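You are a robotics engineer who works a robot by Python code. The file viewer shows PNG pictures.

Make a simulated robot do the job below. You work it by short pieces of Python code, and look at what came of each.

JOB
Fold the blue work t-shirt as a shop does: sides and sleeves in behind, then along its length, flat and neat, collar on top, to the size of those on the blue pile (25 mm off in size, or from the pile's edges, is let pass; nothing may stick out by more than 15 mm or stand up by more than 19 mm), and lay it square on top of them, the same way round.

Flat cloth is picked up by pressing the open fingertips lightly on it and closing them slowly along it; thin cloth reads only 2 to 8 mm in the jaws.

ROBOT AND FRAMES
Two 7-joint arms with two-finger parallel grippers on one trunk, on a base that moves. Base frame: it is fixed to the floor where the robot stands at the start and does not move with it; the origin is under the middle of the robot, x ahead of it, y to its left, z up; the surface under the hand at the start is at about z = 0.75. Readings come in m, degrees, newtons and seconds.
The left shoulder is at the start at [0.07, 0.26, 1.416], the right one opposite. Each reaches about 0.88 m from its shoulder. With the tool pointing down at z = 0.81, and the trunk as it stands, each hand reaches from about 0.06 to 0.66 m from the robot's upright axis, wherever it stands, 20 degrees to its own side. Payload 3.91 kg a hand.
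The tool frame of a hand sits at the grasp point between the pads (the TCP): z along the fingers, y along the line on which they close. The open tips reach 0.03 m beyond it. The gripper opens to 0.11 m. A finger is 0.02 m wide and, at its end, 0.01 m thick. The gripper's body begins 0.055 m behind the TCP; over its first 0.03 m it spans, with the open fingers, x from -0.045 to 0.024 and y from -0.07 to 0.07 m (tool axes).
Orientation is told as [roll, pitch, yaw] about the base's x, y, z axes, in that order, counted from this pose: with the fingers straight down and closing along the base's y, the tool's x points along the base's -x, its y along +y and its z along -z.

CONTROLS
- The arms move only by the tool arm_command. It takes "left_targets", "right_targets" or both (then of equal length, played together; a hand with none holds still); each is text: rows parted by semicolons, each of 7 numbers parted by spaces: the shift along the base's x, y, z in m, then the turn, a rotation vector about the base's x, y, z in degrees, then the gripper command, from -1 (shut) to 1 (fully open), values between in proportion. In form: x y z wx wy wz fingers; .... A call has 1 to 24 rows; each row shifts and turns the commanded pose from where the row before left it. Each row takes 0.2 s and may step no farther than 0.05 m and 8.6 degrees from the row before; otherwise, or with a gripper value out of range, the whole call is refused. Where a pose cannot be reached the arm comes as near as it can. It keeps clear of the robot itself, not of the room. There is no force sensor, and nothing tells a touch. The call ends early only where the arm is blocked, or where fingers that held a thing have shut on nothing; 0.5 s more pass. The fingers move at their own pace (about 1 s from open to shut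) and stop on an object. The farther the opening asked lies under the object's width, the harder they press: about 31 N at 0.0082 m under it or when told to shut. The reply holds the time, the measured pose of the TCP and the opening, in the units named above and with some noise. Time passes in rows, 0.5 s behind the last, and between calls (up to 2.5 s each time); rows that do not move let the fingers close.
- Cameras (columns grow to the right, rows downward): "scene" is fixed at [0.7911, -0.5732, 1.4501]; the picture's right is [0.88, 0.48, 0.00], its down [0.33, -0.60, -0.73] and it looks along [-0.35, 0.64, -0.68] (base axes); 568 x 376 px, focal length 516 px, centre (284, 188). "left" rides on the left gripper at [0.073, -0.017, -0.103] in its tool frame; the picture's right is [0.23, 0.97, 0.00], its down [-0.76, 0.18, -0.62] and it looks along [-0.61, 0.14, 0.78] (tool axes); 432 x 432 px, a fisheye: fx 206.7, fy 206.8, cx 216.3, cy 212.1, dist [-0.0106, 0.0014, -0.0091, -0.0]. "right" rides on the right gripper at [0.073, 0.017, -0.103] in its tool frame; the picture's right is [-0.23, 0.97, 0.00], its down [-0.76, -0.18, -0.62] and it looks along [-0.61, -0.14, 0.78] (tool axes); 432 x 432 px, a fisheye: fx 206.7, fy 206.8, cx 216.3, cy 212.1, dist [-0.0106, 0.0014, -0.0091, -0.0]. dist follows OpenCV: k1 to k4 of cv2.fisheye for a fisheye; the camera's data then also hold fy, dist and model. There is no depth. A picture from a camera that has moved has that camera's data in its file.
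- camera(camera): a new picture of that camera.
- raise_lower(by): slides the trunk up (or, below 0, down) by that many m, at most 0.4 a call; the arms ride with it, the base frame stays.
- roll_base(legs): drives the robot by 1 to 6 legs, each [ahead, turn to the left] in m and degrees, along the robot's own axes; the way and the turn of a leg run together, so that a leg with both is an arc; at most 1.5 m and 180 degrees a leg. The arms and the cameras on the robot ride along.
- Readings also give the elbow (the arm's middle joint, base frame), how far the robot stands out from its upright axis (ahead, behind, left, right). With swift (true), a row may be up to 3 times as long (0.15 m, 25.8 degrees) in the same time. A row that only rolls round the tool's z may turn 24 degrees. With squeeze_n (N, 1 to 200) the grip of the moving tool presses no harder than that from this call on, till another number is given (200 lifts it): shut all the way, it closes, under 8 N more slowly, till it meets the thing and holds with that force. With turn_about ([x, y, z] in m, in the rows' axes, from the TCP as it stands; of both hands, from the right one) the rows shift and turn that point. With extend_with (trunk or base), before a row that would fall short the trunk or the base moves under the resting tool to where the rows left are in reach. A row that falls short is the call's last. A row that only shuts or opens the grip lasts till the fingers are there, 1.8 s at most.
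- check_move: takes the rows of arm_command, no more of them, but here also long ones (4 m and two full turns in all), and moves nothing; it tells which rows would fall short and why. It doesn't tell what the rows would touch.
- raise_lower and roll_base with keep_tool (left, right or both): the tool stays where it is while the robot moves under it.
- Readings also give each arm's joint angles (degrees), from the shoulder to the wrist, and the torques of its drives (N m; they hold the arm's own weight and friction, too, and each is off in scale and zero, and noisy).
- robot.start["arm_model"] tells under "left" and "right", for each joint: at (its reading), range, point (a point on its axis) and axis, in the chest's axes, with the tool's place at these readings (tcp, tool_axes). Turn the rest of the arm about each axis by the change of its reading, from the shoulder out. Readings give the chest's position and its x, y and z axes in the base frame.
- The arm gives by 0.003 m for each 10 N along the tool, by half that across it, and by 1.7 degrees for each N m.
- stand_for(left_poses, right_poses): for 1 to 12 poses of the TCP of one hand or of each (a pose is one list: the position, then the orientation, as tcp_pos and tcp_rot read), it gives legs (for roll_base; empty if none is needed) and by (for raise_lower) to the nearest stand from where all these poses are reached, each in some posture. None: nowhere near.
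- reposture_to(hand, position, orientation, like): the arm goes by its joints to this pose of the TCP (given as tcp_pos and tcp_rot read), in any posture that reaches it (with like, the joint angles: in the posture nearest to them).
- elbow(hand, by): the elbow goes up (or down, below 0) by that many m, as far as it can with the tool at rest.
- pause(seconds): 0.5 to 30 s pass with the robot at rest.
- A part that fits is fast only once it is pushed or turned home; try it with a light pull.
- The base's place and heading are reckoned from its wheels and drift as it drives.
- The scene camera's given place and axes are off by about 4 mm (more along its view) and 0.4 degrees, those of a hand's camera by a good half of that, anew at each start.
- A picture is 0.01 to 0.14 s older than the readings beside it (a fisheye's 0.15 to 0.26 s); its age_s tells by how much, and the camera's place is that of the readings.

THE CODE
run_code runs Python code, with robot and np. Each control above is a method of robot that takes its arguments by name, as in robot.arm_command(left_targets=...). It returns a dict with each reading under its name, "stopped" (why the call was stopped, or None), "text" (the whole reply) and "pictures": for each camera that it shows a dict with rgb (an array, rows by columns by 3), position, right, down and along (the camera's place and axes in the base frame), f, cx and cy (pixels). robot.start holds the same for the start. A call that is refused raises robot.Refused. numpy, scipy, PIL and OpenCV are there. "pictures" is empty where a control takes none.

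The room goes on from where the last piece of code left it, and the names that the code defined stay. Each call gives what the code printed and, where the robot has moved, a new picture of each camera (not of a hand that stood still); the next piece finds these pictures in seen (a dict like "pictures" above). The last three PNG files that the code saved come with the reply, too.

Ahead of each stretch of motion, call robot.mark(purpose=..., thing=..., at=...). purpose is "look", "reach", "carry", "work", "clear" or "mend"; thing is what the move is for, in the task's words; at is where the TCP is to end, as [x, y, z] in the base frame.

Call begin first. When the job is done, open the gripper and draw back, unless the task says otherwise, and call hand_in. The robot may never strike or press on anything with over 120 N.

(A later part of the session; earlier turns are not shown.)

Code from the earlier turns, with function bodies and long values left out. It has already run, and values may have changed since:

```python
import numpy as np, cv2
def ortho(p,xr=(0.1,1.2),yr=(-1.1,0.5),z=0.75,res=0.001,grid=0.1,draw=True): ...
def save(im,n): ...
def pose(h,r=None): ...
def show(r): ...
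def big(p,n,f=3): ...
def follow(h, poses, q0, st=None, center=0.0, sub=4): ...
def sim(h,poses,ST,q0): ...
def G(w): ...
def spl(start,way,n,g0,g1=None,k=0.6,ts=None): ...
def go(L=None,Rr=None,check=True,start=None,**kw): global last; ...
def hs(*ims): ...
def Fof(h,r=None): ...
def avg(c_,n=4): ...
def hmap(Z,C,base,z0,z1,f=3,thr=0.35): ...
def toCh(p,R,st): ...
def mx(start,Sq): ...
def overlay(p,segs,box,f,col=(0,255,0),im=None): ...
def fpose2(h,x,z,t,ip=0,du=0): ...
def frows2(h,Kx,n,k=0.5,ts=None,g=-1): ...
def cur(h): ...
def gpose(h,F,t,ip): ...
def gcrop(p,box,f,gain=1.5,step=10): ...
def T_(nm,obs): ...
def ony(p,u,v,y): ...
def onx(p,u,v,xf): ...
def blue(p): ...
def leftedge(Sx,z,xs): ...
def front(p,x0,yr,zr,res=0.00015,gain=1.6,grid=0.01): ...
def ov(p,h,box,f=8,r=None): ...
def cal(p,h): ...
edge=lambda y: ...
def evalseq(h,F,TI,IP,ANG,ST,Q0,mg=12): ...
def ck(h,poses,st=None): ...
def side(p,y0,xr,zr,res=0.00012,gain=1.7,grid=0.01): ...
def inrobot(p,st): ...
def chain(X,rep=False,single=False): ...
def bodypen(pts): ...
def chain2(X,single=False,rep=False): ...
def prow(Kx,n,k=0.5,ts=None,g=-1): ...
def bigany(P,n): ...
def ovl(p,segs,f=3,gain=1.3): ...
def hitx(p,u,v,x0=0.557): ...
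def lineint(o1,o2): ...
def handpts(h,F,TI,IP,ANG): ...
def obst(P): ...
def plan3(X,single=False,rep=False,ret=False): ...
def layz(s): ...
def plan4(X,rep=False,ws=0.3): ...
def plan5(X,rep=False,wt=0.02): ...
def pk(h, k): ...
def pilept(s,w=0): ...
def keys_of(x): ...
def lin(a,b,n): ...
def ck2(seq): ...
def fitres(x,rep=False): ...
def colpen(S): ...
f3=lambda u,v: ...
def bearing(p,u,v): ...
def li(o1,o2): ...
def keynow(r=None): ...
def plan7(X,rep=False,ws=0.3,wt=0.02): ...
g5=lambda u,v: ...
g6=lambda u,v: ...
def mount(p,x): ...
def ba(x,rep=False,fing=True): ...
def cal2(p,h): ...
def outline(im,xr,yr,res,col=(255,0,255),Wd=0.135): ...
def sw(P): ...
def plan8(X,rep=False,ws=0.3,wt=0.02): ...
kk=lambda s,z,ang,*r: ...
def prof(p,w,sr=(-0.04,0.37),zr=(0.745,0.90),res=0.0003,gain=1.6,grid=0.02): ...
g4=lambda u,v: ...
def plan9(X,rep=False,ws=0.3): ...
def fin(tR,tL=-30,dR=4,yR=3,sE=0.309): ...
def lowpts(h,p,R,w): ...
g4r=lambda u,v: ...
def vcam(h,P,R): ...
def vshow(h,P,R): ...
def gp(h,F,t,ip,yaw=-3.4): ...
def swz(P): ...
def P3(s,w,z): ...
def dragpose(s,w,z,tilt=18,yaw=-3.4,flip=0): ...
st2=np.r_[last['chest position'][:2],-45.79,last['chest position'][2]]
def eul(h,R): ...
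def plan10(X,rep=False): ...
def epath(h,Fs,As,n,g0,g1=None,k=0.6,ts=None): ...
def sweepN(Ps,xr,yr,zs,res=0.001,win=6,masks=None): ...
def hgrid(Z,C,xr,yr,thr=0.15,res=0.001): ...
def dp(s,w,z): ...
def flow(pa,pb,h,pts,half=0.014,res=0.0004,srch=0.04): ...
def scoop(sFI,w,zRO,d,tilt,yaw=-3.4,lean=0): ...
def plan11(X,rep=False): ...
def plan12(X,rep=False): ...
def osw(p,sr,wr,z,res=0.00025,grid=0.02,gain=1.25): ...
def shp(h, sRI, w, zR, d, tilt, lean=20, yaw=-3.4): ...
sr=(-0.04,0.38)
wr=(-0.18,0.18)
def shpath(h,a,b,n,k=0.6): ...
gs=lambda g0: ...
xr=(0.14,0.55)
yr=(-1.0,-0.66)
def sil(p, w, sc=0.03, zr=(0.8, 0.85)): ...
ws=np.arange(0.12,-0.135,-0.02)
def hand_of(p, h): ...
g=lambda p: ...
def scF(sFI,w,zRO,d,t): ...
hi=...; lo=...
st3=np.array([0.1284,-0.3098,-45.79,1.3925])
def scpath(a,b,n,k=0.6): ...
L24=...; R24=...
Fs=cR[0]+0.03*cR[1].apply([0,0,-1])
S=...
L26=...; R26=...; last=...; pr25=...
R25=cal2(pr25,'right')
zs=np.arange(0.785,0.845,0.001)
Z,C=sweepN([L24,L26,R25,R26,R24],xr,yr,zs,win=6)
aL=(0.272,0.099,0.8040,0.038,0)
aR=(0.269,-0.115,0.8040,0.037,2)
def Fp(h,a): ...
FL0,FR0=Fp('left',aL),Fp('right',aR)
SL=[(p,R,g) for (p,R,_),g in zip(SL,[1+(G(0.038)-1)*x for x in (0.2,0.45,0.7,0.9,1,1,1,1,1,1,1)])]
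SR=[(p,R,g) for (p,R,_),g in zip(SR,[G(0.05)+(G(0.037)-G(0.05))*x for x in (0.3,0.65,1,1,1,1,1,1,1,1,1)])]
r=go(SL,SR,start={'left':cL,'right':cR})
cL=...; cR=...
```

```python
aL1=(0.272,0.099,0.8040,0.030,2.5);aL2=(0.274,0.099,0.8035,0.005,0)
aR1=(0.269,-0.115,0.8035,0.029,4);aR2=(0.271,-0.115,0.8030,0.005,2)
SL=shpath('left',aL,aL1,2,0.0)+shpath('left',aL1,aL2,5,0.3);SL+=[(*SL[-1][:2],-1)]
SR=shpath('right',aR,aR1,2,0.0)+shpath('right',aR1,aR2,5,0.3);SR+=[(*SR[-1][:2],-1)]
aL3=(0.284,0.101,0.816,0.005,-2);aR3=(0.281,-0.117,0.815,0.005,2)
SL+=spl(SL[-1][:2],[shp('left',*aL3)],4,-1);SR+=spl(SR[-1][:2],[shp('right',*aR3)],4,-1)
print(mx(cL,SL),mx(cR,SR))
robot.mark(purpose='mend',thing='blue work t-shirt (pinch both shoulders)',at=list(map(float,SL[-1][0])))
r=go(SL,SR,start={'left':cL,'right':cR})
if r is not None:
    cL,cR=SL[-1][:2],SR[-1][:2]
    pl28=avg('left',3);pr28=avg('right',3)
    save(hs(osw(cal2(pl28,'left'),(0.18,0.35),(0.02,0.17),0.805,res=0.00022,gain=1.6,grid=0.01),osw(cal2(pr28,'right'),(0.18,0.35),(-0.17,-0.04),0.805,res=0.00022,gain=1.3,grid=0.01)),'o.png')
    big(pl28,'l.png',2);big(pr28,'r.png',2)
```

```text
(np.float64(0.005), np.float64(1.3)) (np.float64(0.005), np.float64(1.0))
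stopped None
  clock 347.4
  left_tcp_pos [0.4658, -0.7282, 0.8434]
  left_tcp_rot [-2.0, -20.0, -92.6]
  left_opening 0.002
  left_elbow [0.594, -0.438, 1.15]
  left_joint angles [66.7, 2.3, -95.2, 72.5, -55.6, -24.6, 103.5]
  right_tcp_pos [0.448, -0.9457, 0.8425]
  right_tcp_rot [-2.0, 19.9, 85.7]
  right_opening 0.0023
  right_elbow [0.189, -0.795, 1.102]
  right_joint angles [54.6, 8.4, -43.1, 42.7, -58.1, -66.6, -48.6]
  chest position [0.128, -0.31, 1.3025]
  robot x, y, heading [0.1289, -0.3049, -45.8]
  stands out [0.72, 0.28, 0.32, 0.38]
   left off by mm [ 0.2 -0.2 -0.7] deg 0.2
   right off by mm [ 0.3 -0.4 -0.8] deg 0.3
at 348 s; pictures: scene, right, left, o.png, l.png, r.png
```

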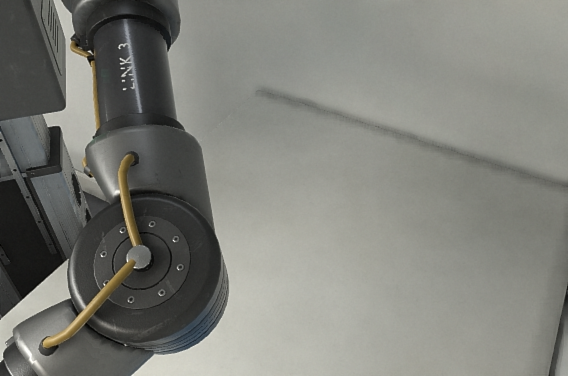

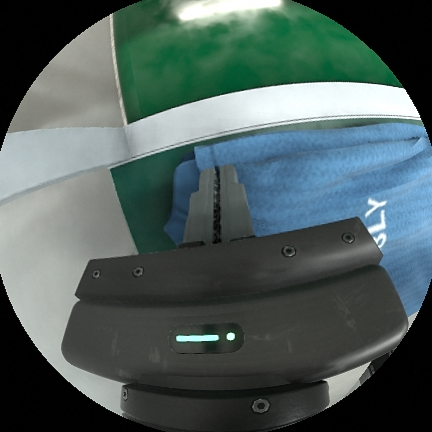

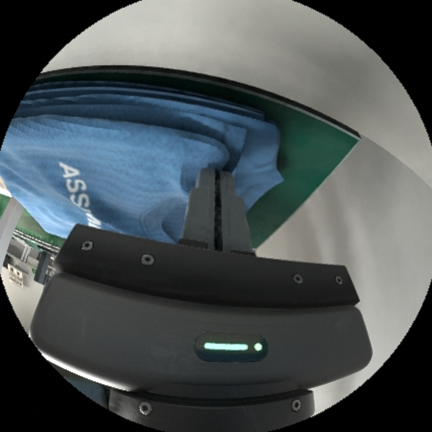

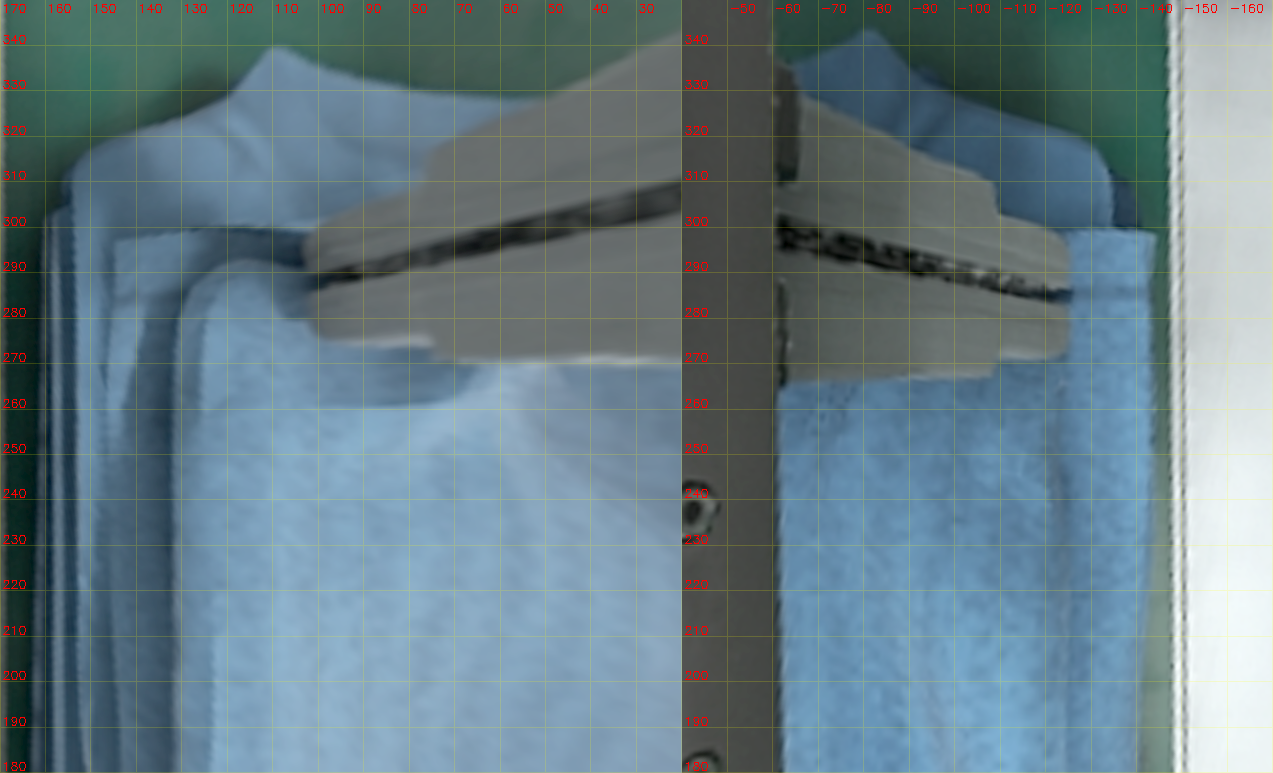

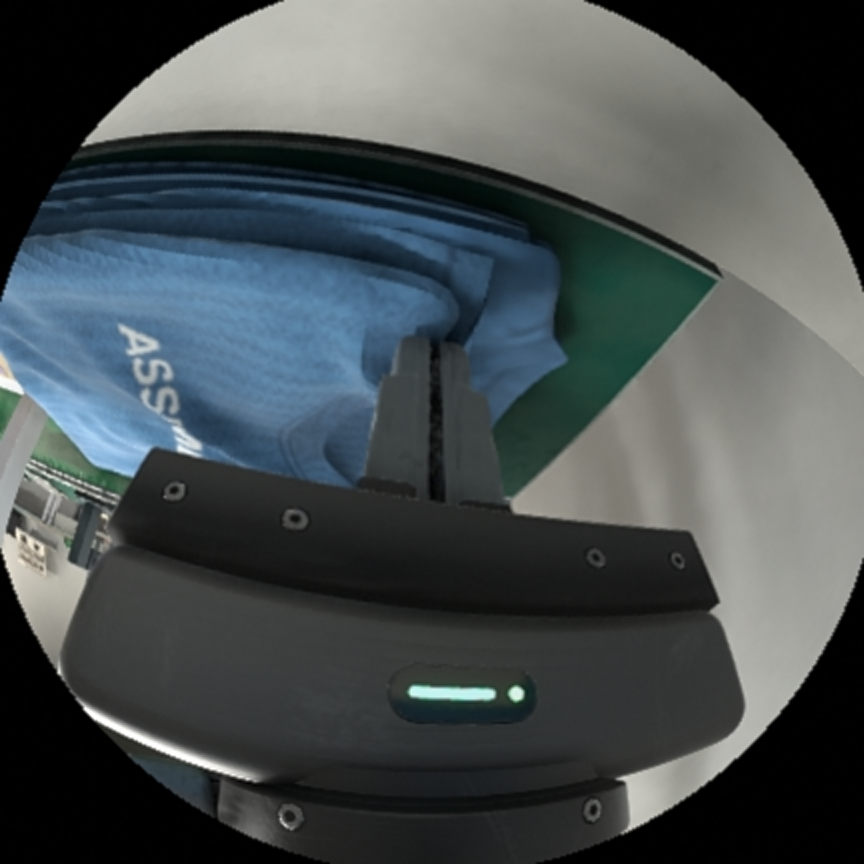

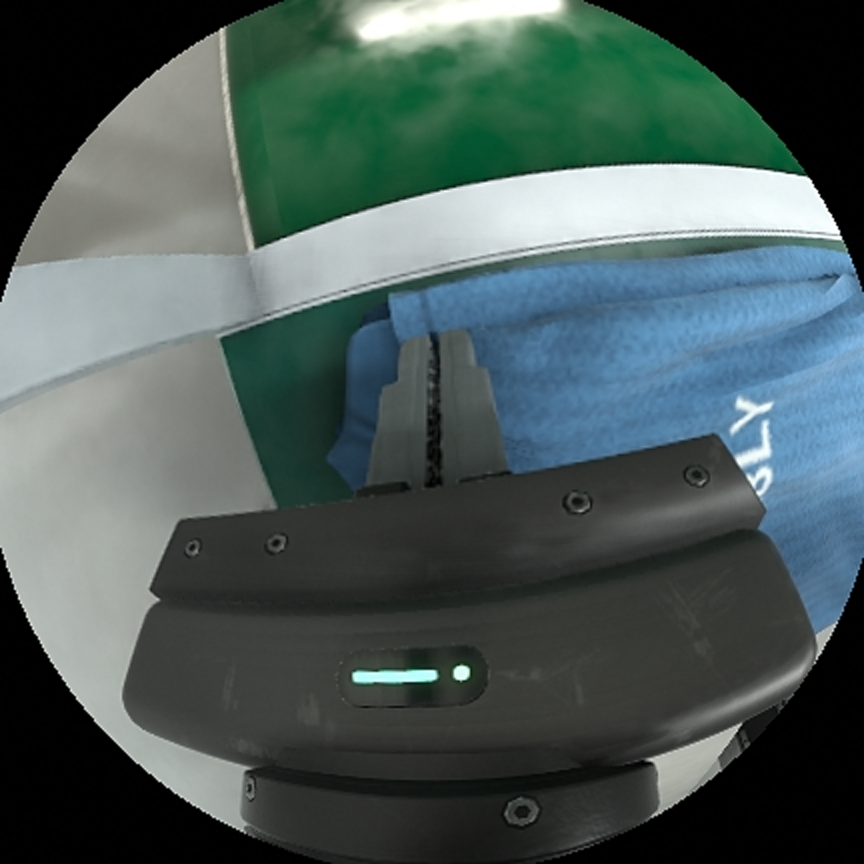

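```python
aL4=(0.309,0.097,0.8125,0.005,-3);aR4=(0.308,-0.125,0.8115,0.005,5)
SL=spl(cL,[shp('left',*aL4)],8,-1);SR=spl(cR,[shp('right',*aR4)],8,-1)
robot.mark(purpose='mend',thing="blue work t-shirt (draw the top half forward to the pile's collar)",at=list(map(float,SL[-1][0])))
r=go(SL,SR,start={'left':cL,'right':cR})
if r is not None:
    cL,cR=SL[-1][:2],SR[-1][:2]
    pl29=avg('left',3);pr29=avg('right',3)
    save(hs(osw(cal2(pl29,'left'),(-0.05,0.38),(-0.17,0.17),0.81,res=0.0004,gain=1.5),osw(cal2(pr29,'right'),(-0.05,0.38),(-0.17,0.17),0.81,res=0.0004,gain=1.2)),'o.png')
    big(pl29,'l.png',2);big(pr29,'r.png',2)
```

```text
stopped None
  clock 349.9
  left_tcp_pos [0.4909, -0.734, 0.8401]
  left_tcp_rot [-3.2, -20.0, -92.2]
  left_opening 0.002
  left_elbow [0.6, -0.435, 1.152]
  left_joint angles [66.9, 3.3, -94.7, 68.1, -54.0, -20.5, 99.0]
  right_tcp_pos [0.4728, -0.955, 0.8391]
  right_tcp_rot [-5.0, 19.8, 84.8]
  right_opening 0.0023
  right_elbow [0.207, -0.7901, 1.115]
  right_joint angles [57.1, 6.1, -46.2, 35.3, -49.2, -60.5, -54.9]
  chest position [0.1282, -0.3098, 1.3025]
  robot x, y, heading [0.1289, -0.3049, -45.8]
  stands out [0.74, 0.28, 0.33, 0.36]
   left off by mm [ 0.1 -0.5 -0.4] deg 0.1
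   right off by mm [ 0.1 -0.2 -0.7] deg 0.3
at 350 s; pictures: scene, right, left, o.png, l.png, r.png
```

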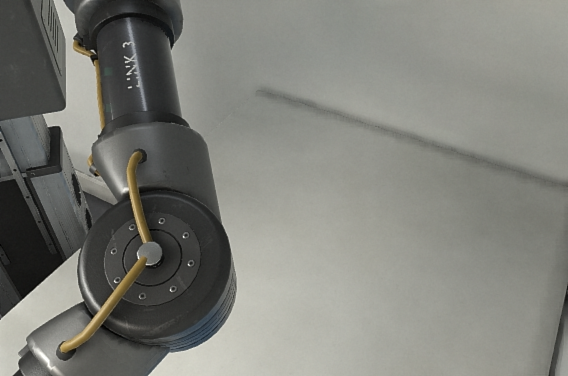

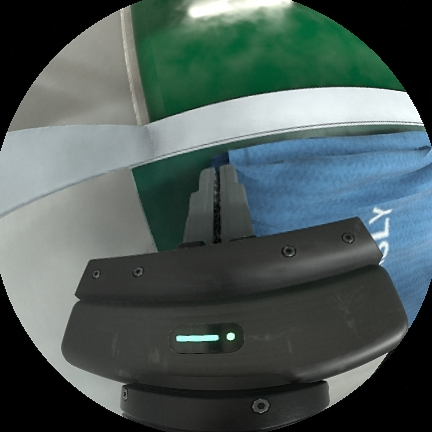

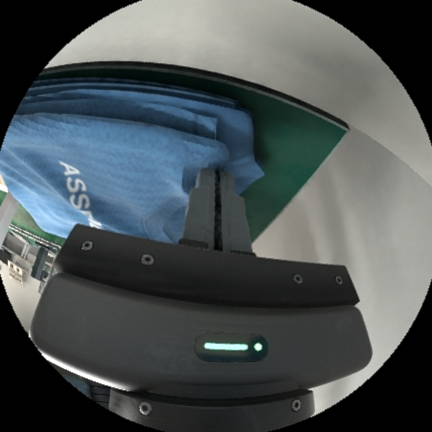

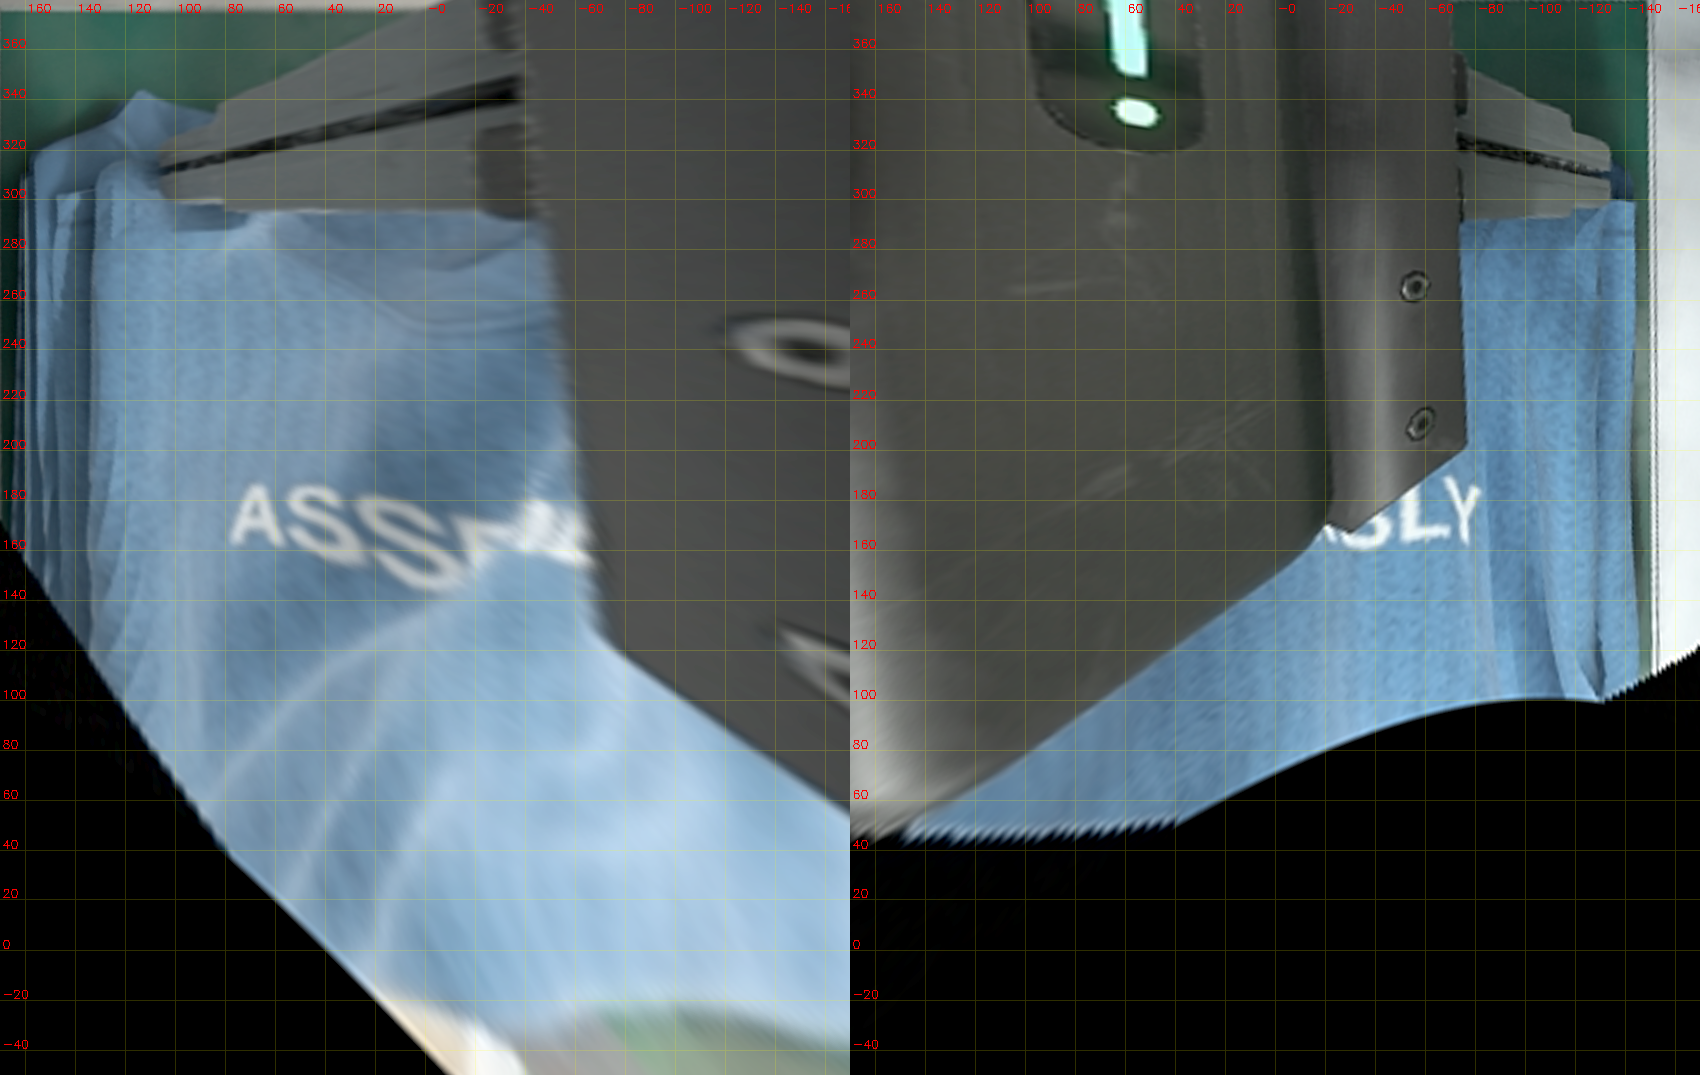

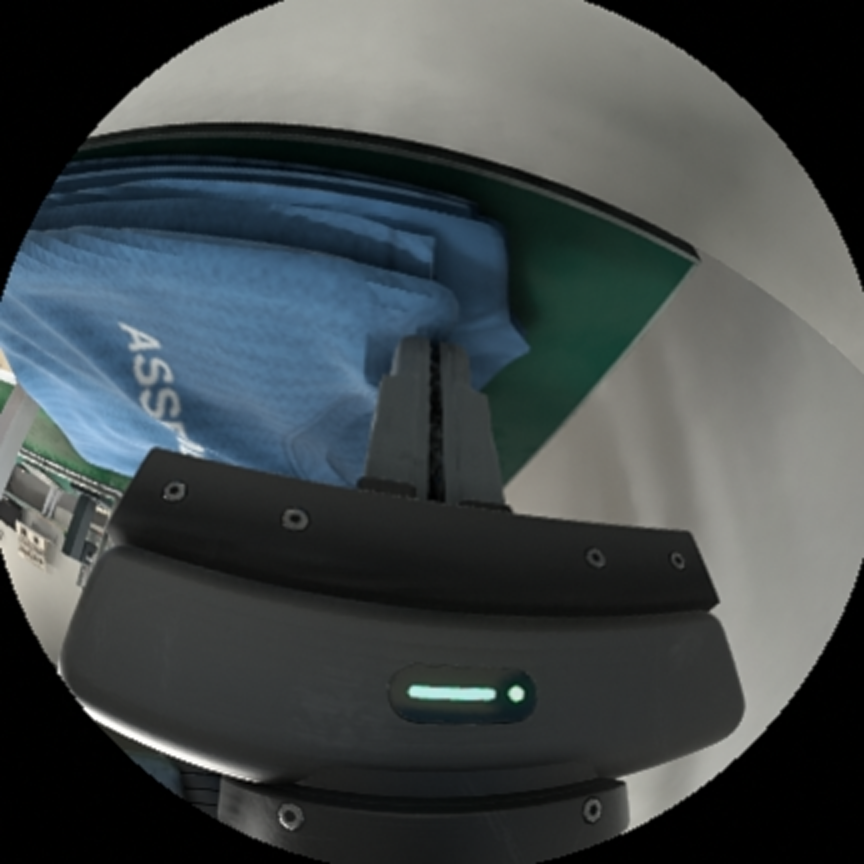

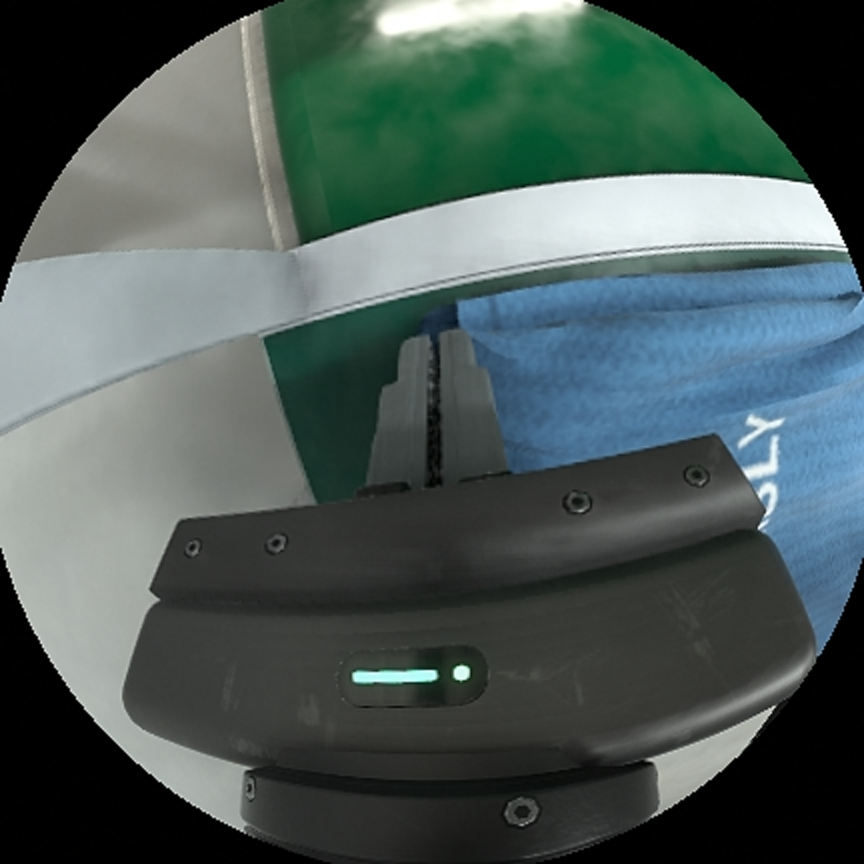

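```python
aL5=(0.3135,0.0955,0.8065,0.005,-3);aR5=(0.317,-0.128,0.8055,0.005,6)
aL6=(0.3135,0.0955,0.8095,0.036,3);aR6=(0.3155,-0.128,0.8085,0.036,10)
SL=spl(cL,[shp('left',*aL5)],4,-1)+shpath('left',aL5,aL6,5);SR=spl(cR,[shp('right',*aR5)],4,-1)+shpath('right',aR5,aR6,5)
P=np.array([swz(p) for p in lowpts('right',*SR[-1][:2],0.036)]);print(P.round(3)[[1,3,8,10]])
robot.mark(purpose='mend',thing='blue work t-shirt (lay the shoulders down on the pile)',at=list(map(float,SL[-1][0])))
r=go(SL,SR,start={'left':cL,'right':cR})
if r is not None:
    cL,cR=SL[-1][:2],SR[-1][:2]
    pl30=avg('left',4);pr30=avg('right',4)
    save(hs(osw(cal2(pl30,'left'),(-0.05,0.38),(-0.17,0.17),0.805,res=0.0004,gain=1.5),osw(cal2(pr30,'right'),(-0.05,0.38),(-0.17,0.17),0.805,res=0.0004,gain=1.2)),'o.png')
    big(pl30,'l.png',2);big(pr30,'r.png',2)
```

```text
[[ 0.305 -0.137  0.81 ]
 [ 0.36  -0.137  0.82 ]
 [ 0.253 -0.057  0.863]
 [ 0.249 -0.122  0.886]]
stopped None
  clock 352.9
  left_tcp_pos [0.5078, -0.7363, 0.8379]
  left_tcp_rot [2.9, -19.9, -94.3]
  left_opening 0.0363
  left_elbow [0.597, -0.439, 1.155]
  left_joint angles [67.6, 2.5, -96.4, 67.3, -54.1, -24.6, 98.2]
  right_tcp_pos [0.4926, -0.9595, 0.8382]
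  right_tcp_rot [-10.6, 19.4, 82.8]
  right_opening 0.0366
  right_elbow [0.209, -0.788, 1.115]
  right_joint angles [57.1, 5.8, -47.3, 34.5, -43.7, -55.2, -57.1]
  chest position [0.1284, -0.3099, 1.3025]
  robot x, y, heading [0.1289, -0.3049, -45.8]
  stands out [0.76, 0.28, 0.32, 0.36]
   left off by mm [ 0.1 -0.3 -0.6] deg 0.3
   right off by mm [-0.2 -0.5 -1. ] deg 0.3
at 353 s; pictures: scene, right, left, o.png, l.png, r.png
```

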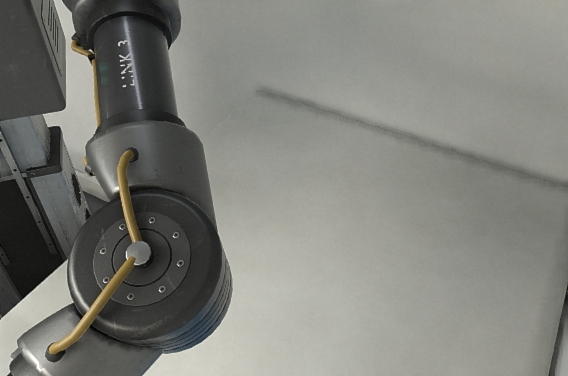

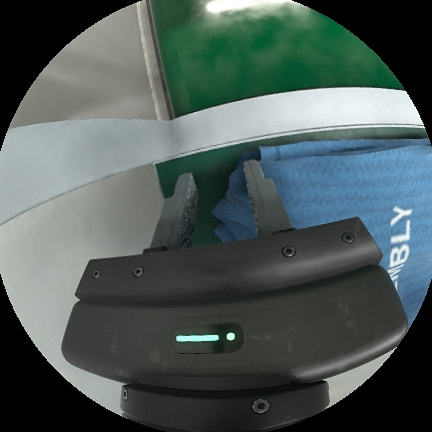

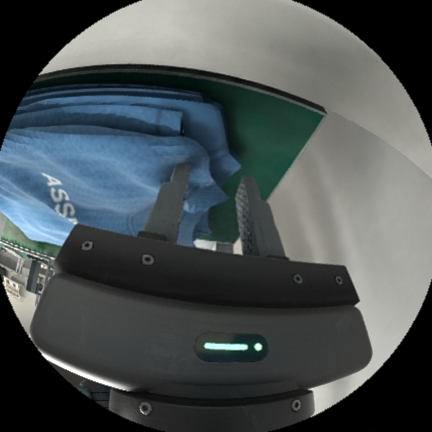

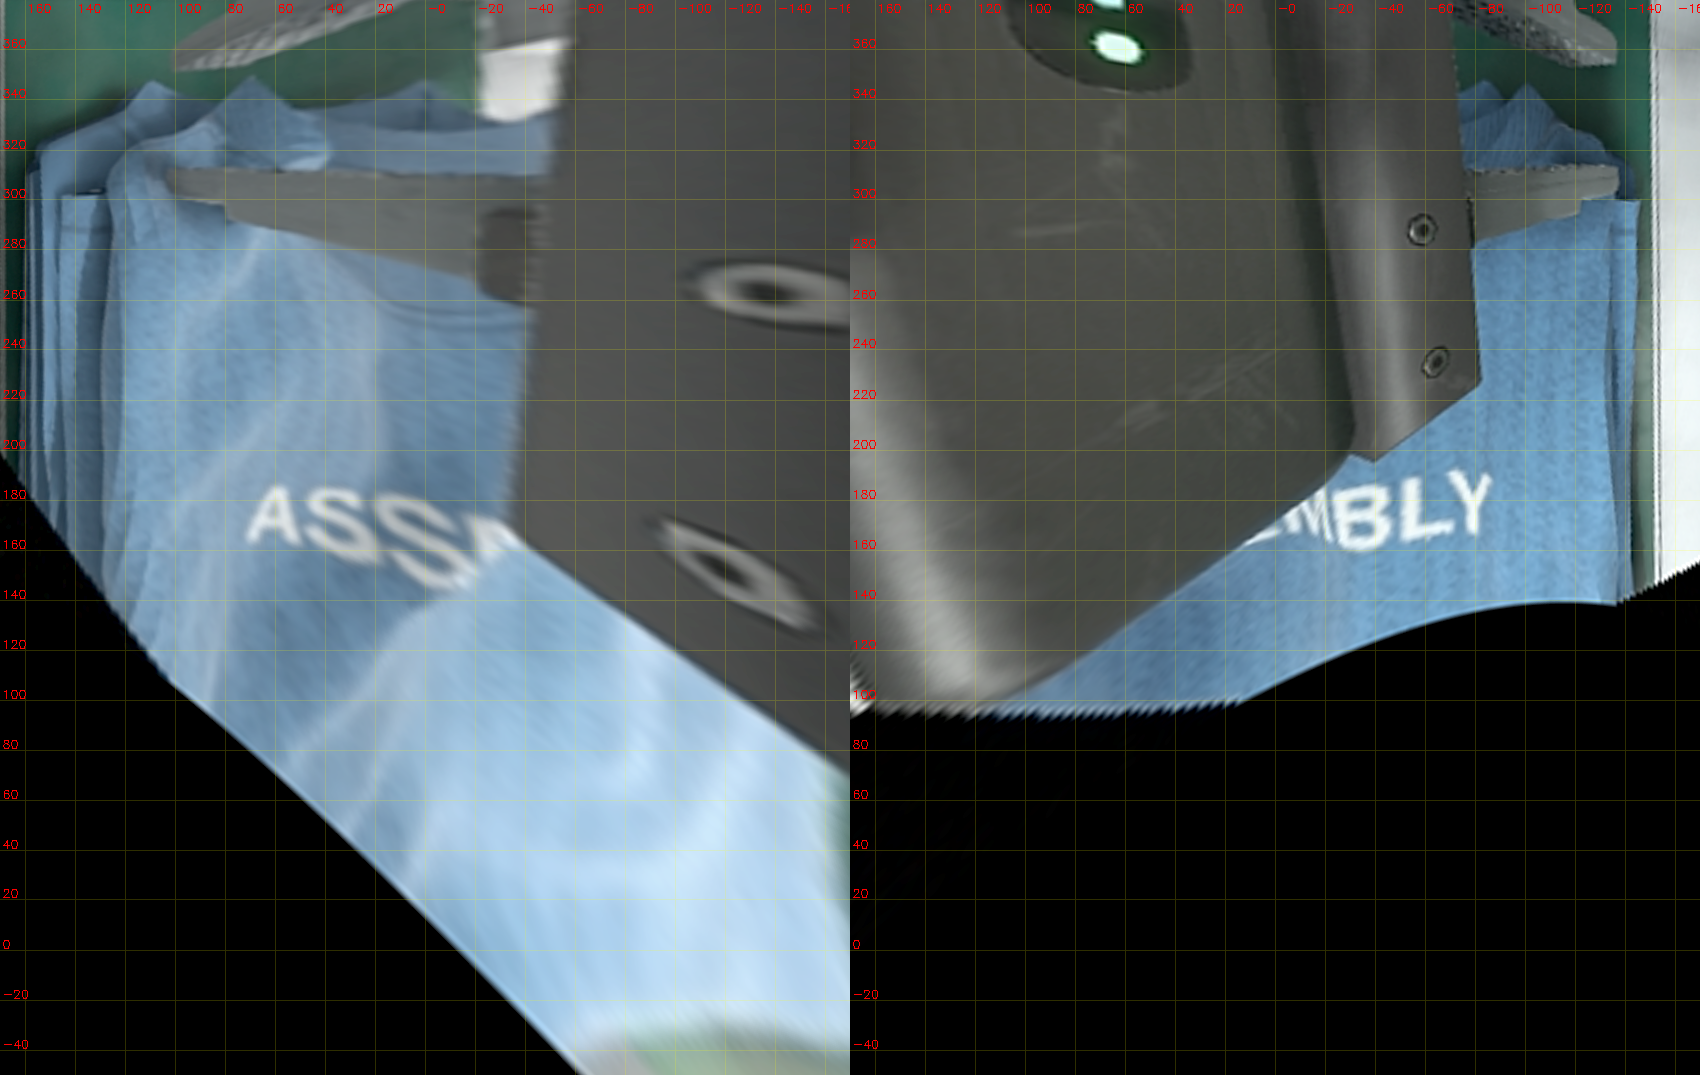

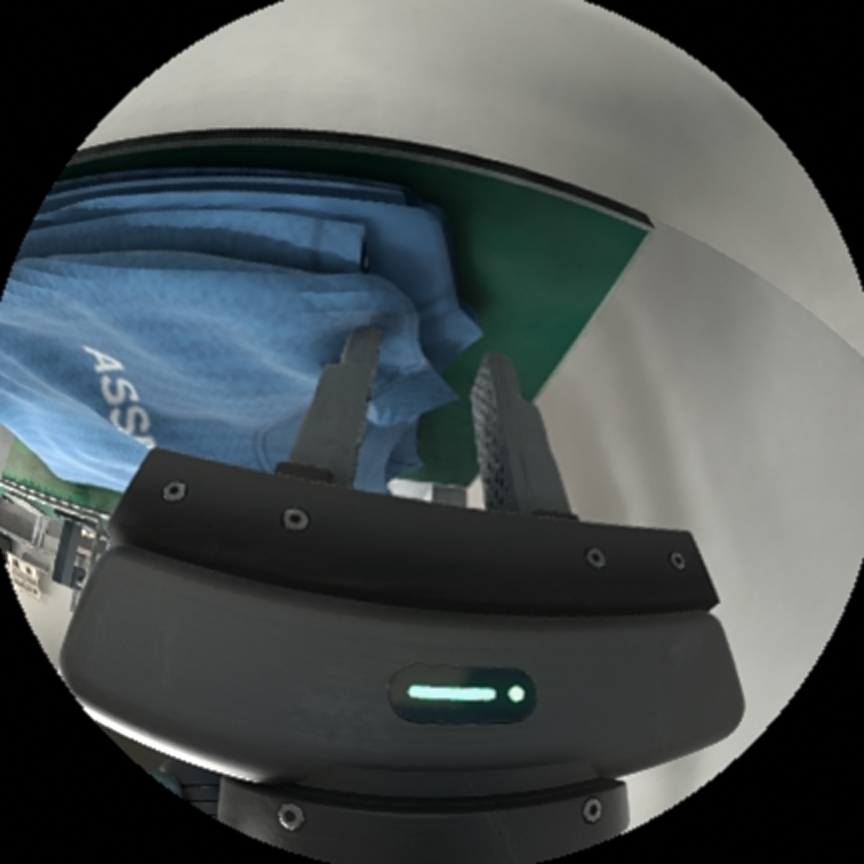

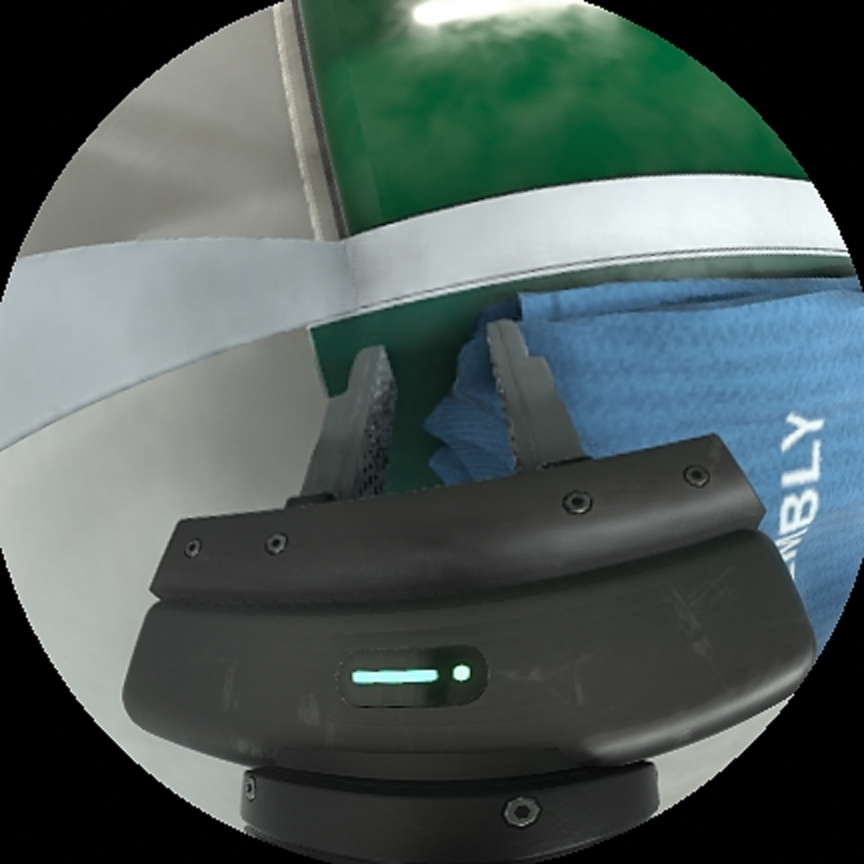

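```python
Fa=cL[0]+0.03*cL[1].apply([0,0,-1]);Fb=cR[0]+0.03*cR[1].apply([0,0,-1])
SL=epath('left',[Fa,Fa+[0,0.001,0.032],P3(0.30,0.11,0.90)],[(3,20,-3.4),(0,19,-3.4),(-15,13,-3.4)],10,0,ts=[0,1,2.5])
SR=epath('right',[Fb,Fb+[-0.002,0.002,0.032],P3(0.262,-0.118,0.888)],[(10,20,-3.4),(11,20.5,-3.4),(16,24,-3.4)],10,0,ts=[0,1,2.8])
gl=[G(0.036)+(1-G(0.036))*x for x in (0,0,0,0.1,0.25,0.45,0.65,0.85,0.97,1)]
SL=[(p,R,g) for (p,R,_),g in zip(SL,gl)];SR=[(p,R,g) for (p,R,_),g in zip(SR,gl)]
o=follow('right',[s[:2] for s in SR],np.array(last['right_joint angles']),np.tile(st2,(len(SR),1)))
print([int(min((q-lo).min(),(hi-q).min())) for q,_,_,_ in o],mx(cL,SL),mx(cR,SR))
print([tuple(swz(max(lowpts('right',p,R,(g+1)*0.055)[:8],key=lambda x:x[0]-x[1])).round(3)[:2].tolist()) for p,R,g in SR])
robot.mark(purpose='clear',thing='blue work t-shirt',at=list(map(float,SL[-1][0])))
r=go(SL,SR,start={'left':cL,'right':cR})
if r is not None:
    cL,cR=SL[-1][:2],SR[-1][:2]
    pl31=avg('left',10);pr31=avg('right',10);L31=cal2(pl31,'left');R31=cal2(pr31,'right')
    save(hs(osw(L31,sr,wr,0.805,res=0.0004),osw(R31,sr,wr,0.805,res=0.0004)),'o.png')
    big(pl31,'l.png',2);big(pr31,'r.png',2)
```

```text
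[29, 30, 30, 31, 29, 24, 20, 15, 10, 7] (np.float64(0.013), np.float64(3.4)) (np.float64(0.017), np.float64(1.2))
[(0.36, -0.137), (0.36, -0.137), (0.359, -0.136), (0.361, -0.135), (0.362, -0.134), (0.358, -0.133), (0.35, -0.131), (0.342, -0.13), (0.332, -0.128), (0.323, -0.127)]
stopped None
  clock 356.0
  left_tcp_pos [0.4863, -0.724, 0.9278]
  left_tcp_rot [-15.6, -12.4, -89.9]
  left_opening 0.1079
  left_elbow [0.616, -0.443, 1.201]
  left_joint angles [74.2, 4.2, -86.5, 68.8, -69.7, -4.3, 105.0]
  right_tcp_pos [0.4196, -0.9434, 0.9131]
  right_tcp_rot [-17.4, 22.8, 79.4]
  right_opening 0.1079
  right_elbow [0.12, -0.807, 1.064]
  right_joint angles [45.3, 16.4, -29.3, 74.2, -75.9, -73.6, -31.3]
  chest position [0.1281, -0.31, 1.3028]
  robot x, y, heading [0.1289, -0.3049, -45.8]
  stands out [0.72, 0.28, 0.33, 0.43]
   left off by mm [ 0.4 -0.3 -0.4] deg 0.3
   right off by mm [-0.1 -0.7 -1.2] deg 0.3
at 356 s; pictures: scene, right, left, o.png, l.png, r.png
```

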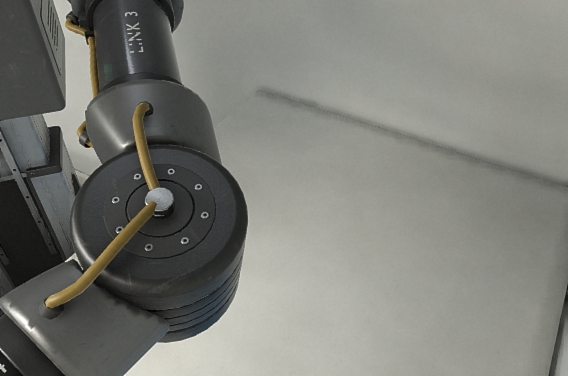

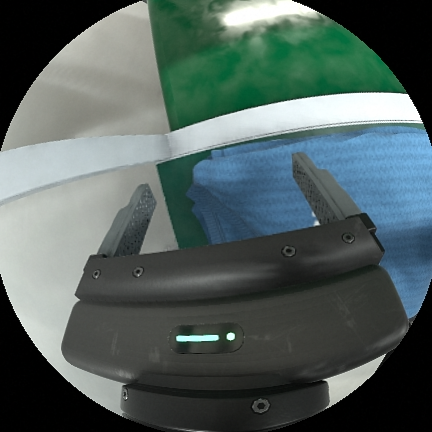

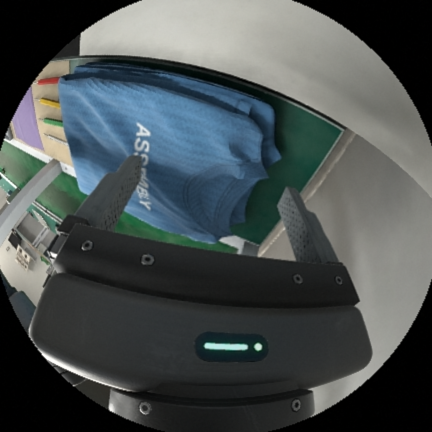

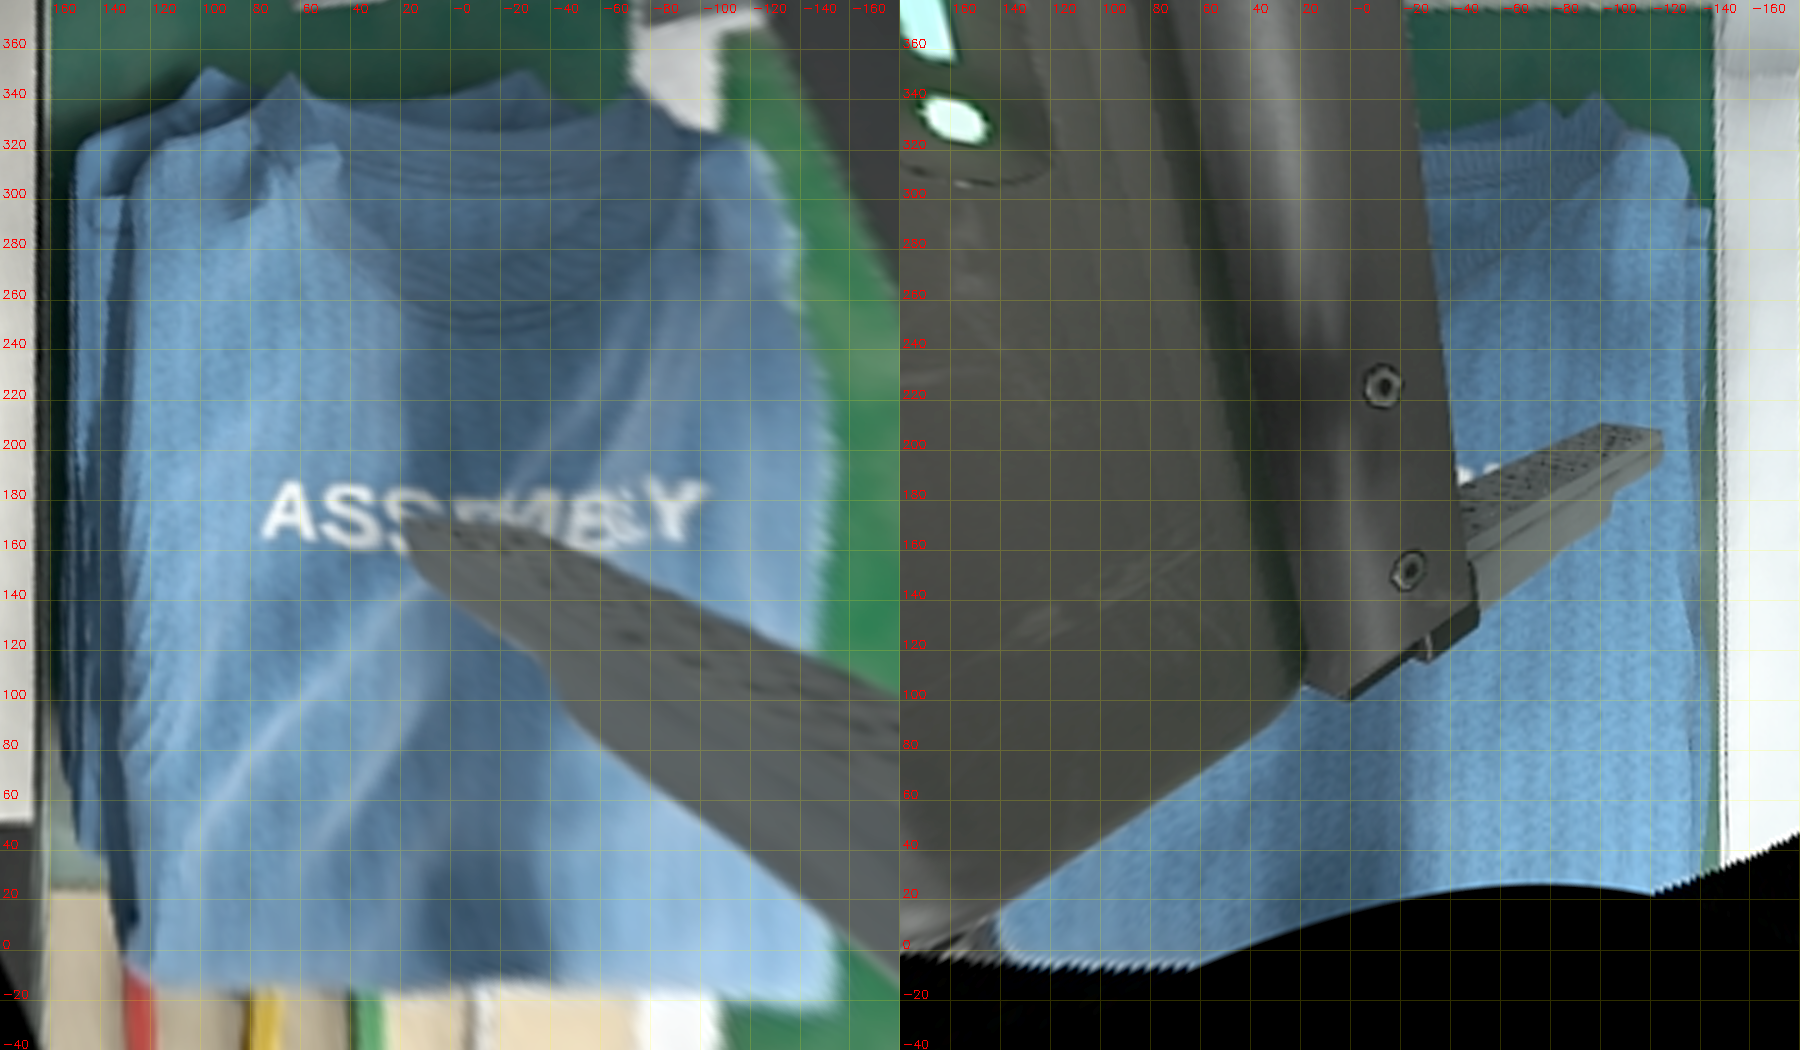

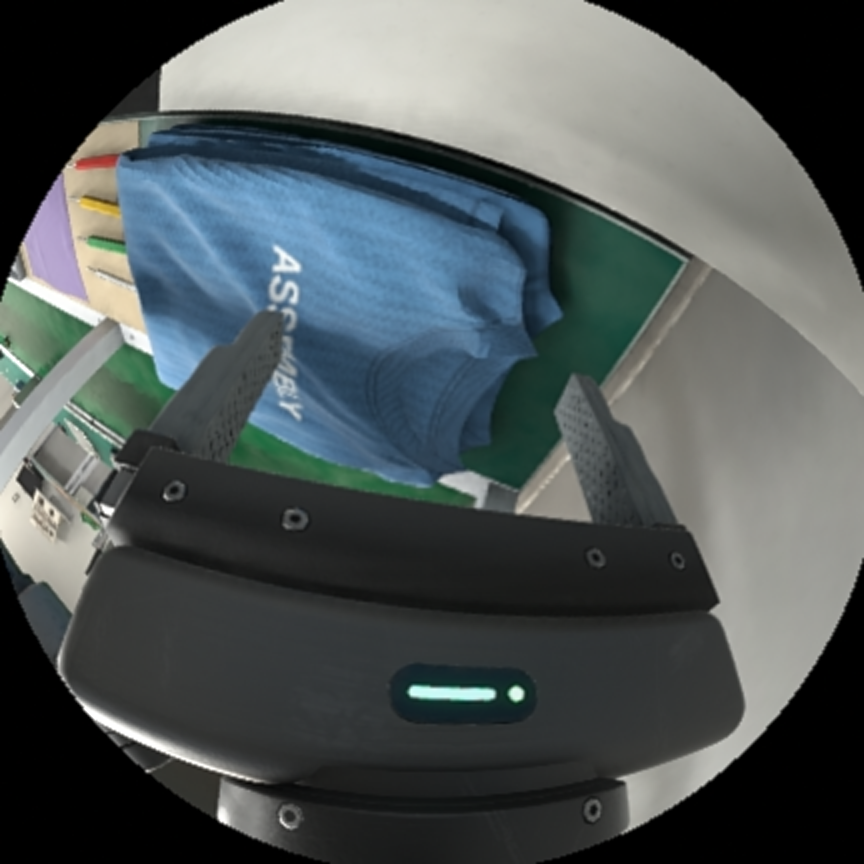

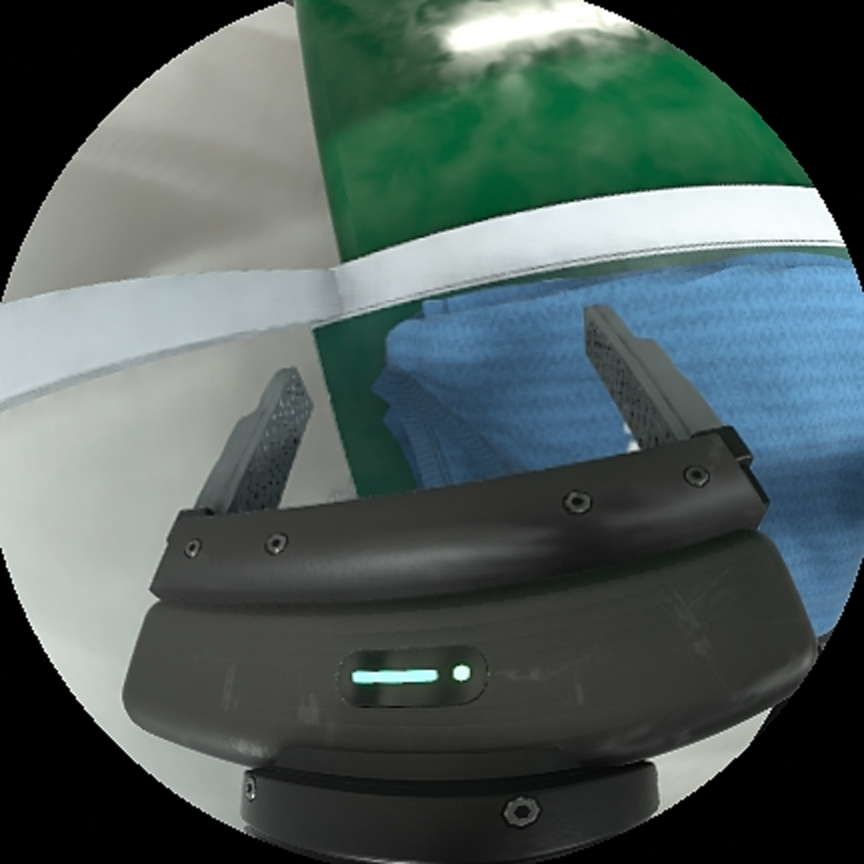

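```python
L30=cal2(pl30,'left');R30=cal2(pr30,'right')
print('w     ',' '.join(f'{w*1e3:6.0f}' for w in ws))
for nm,p in (('L30',L30),('L29',cal2(pl29,'left')),('L31',L31)):
    c=swz(np.array(p['position']));print(f'{nm:5s} ',' '.join(f'{sil(p,w,sc=0.018,zr=(0.80,0.87))*1e3:6.1f}' for w in ws),c.round(3))
zs=np.arange(0.795,0.845,0.001)
Z,C=sweepN([L31,R31,L30,R30],xr,yr,zs,win=7)
hgrid(Z,C,xr,yr,thr=0.2)
save(hmap(Z,C,ortho(L31,xr,yr,0.81,0.001,draw=False),0.795,0.835,f=2,thr=0.2),'h.png')
save(np.vstack([prof(L31,-0.125,zr=(0.77,0.86)),prof(L30,-0.125,zr=(0.77,0.86)),prof(L30,0.0,zr=(0.78,0.86))]),'p.png')
save(hs(gcrop(pl30,(0,120,130,270),6,gain=1.1)),'c.png')
```

```text
w         120    100     80     60     40     20     -0    -20    -40    -60    -80   -100   -120
L30       nan    nan    nan    nan    nan    nan    nan    nan  819.4  819.8  819.6  821.8  821.0 [0.311 0.21  0.908]
L29       nan    nan    nan    nan    nan    nan    nan  824.4  823.0  822.8  823.6  826.2  827.0 [0.301 0.211 0.912]
L31     826.0  827.0  825.4  827.0  827.4  826.0  824.6  825.2  824.8  825.4  830.0  831.6  825.6 [0.314 0.211 1.012]
  s\w  120  100   80   60   40   20   -0  -20  -40  -60  -80 -100 -120
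  340  797  795  795  798  797  795  795  799  827  803  829  805  804
  320  801  806  799  811  811  802  797  799  795  831  829  802    .
  300  805    .  799    .    .    .    .  804  803  803    .  801    .
  280  806  820  816  813  810  804    .    .  832  813  812  805  811
  260  818  817  817  816  812  807  803  801  832  831  808  805  812
  240  819  817  819  818  805  806  805  801  818  819  805  811  813
  220  819  819  817  816  804  807  811    .  811  844  810  812  815
  200  820  817  812  810  810  808  811  795  801  795  809  798  815
  180  821  797  810  809  808  809  815  837  825  830  809  813  814
  160  822  816  810  809  808  817  815  844  832  834  829  814  814
  140  810  819  818  820  818  816  825  837  822  815  812  798  799
  120  795  805  821  820  829  833  837  834  830  816  832    .  795
  100    .  798  819  830  829  810  823  832  818  816  830  827    .
   80  795  795    .  818  813  810  807  814  844  835  832  824  821
   60    .    .  823  843  839    .  808    .  844  817  844  832  818
   40  811  800  831  838  815    .    .  811  827  817  809  822  818
   20  819  824  801  824  817  797    .    .  798  800  818    .  817
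at 356 s; pictures: h.png, p.png, c.png
```

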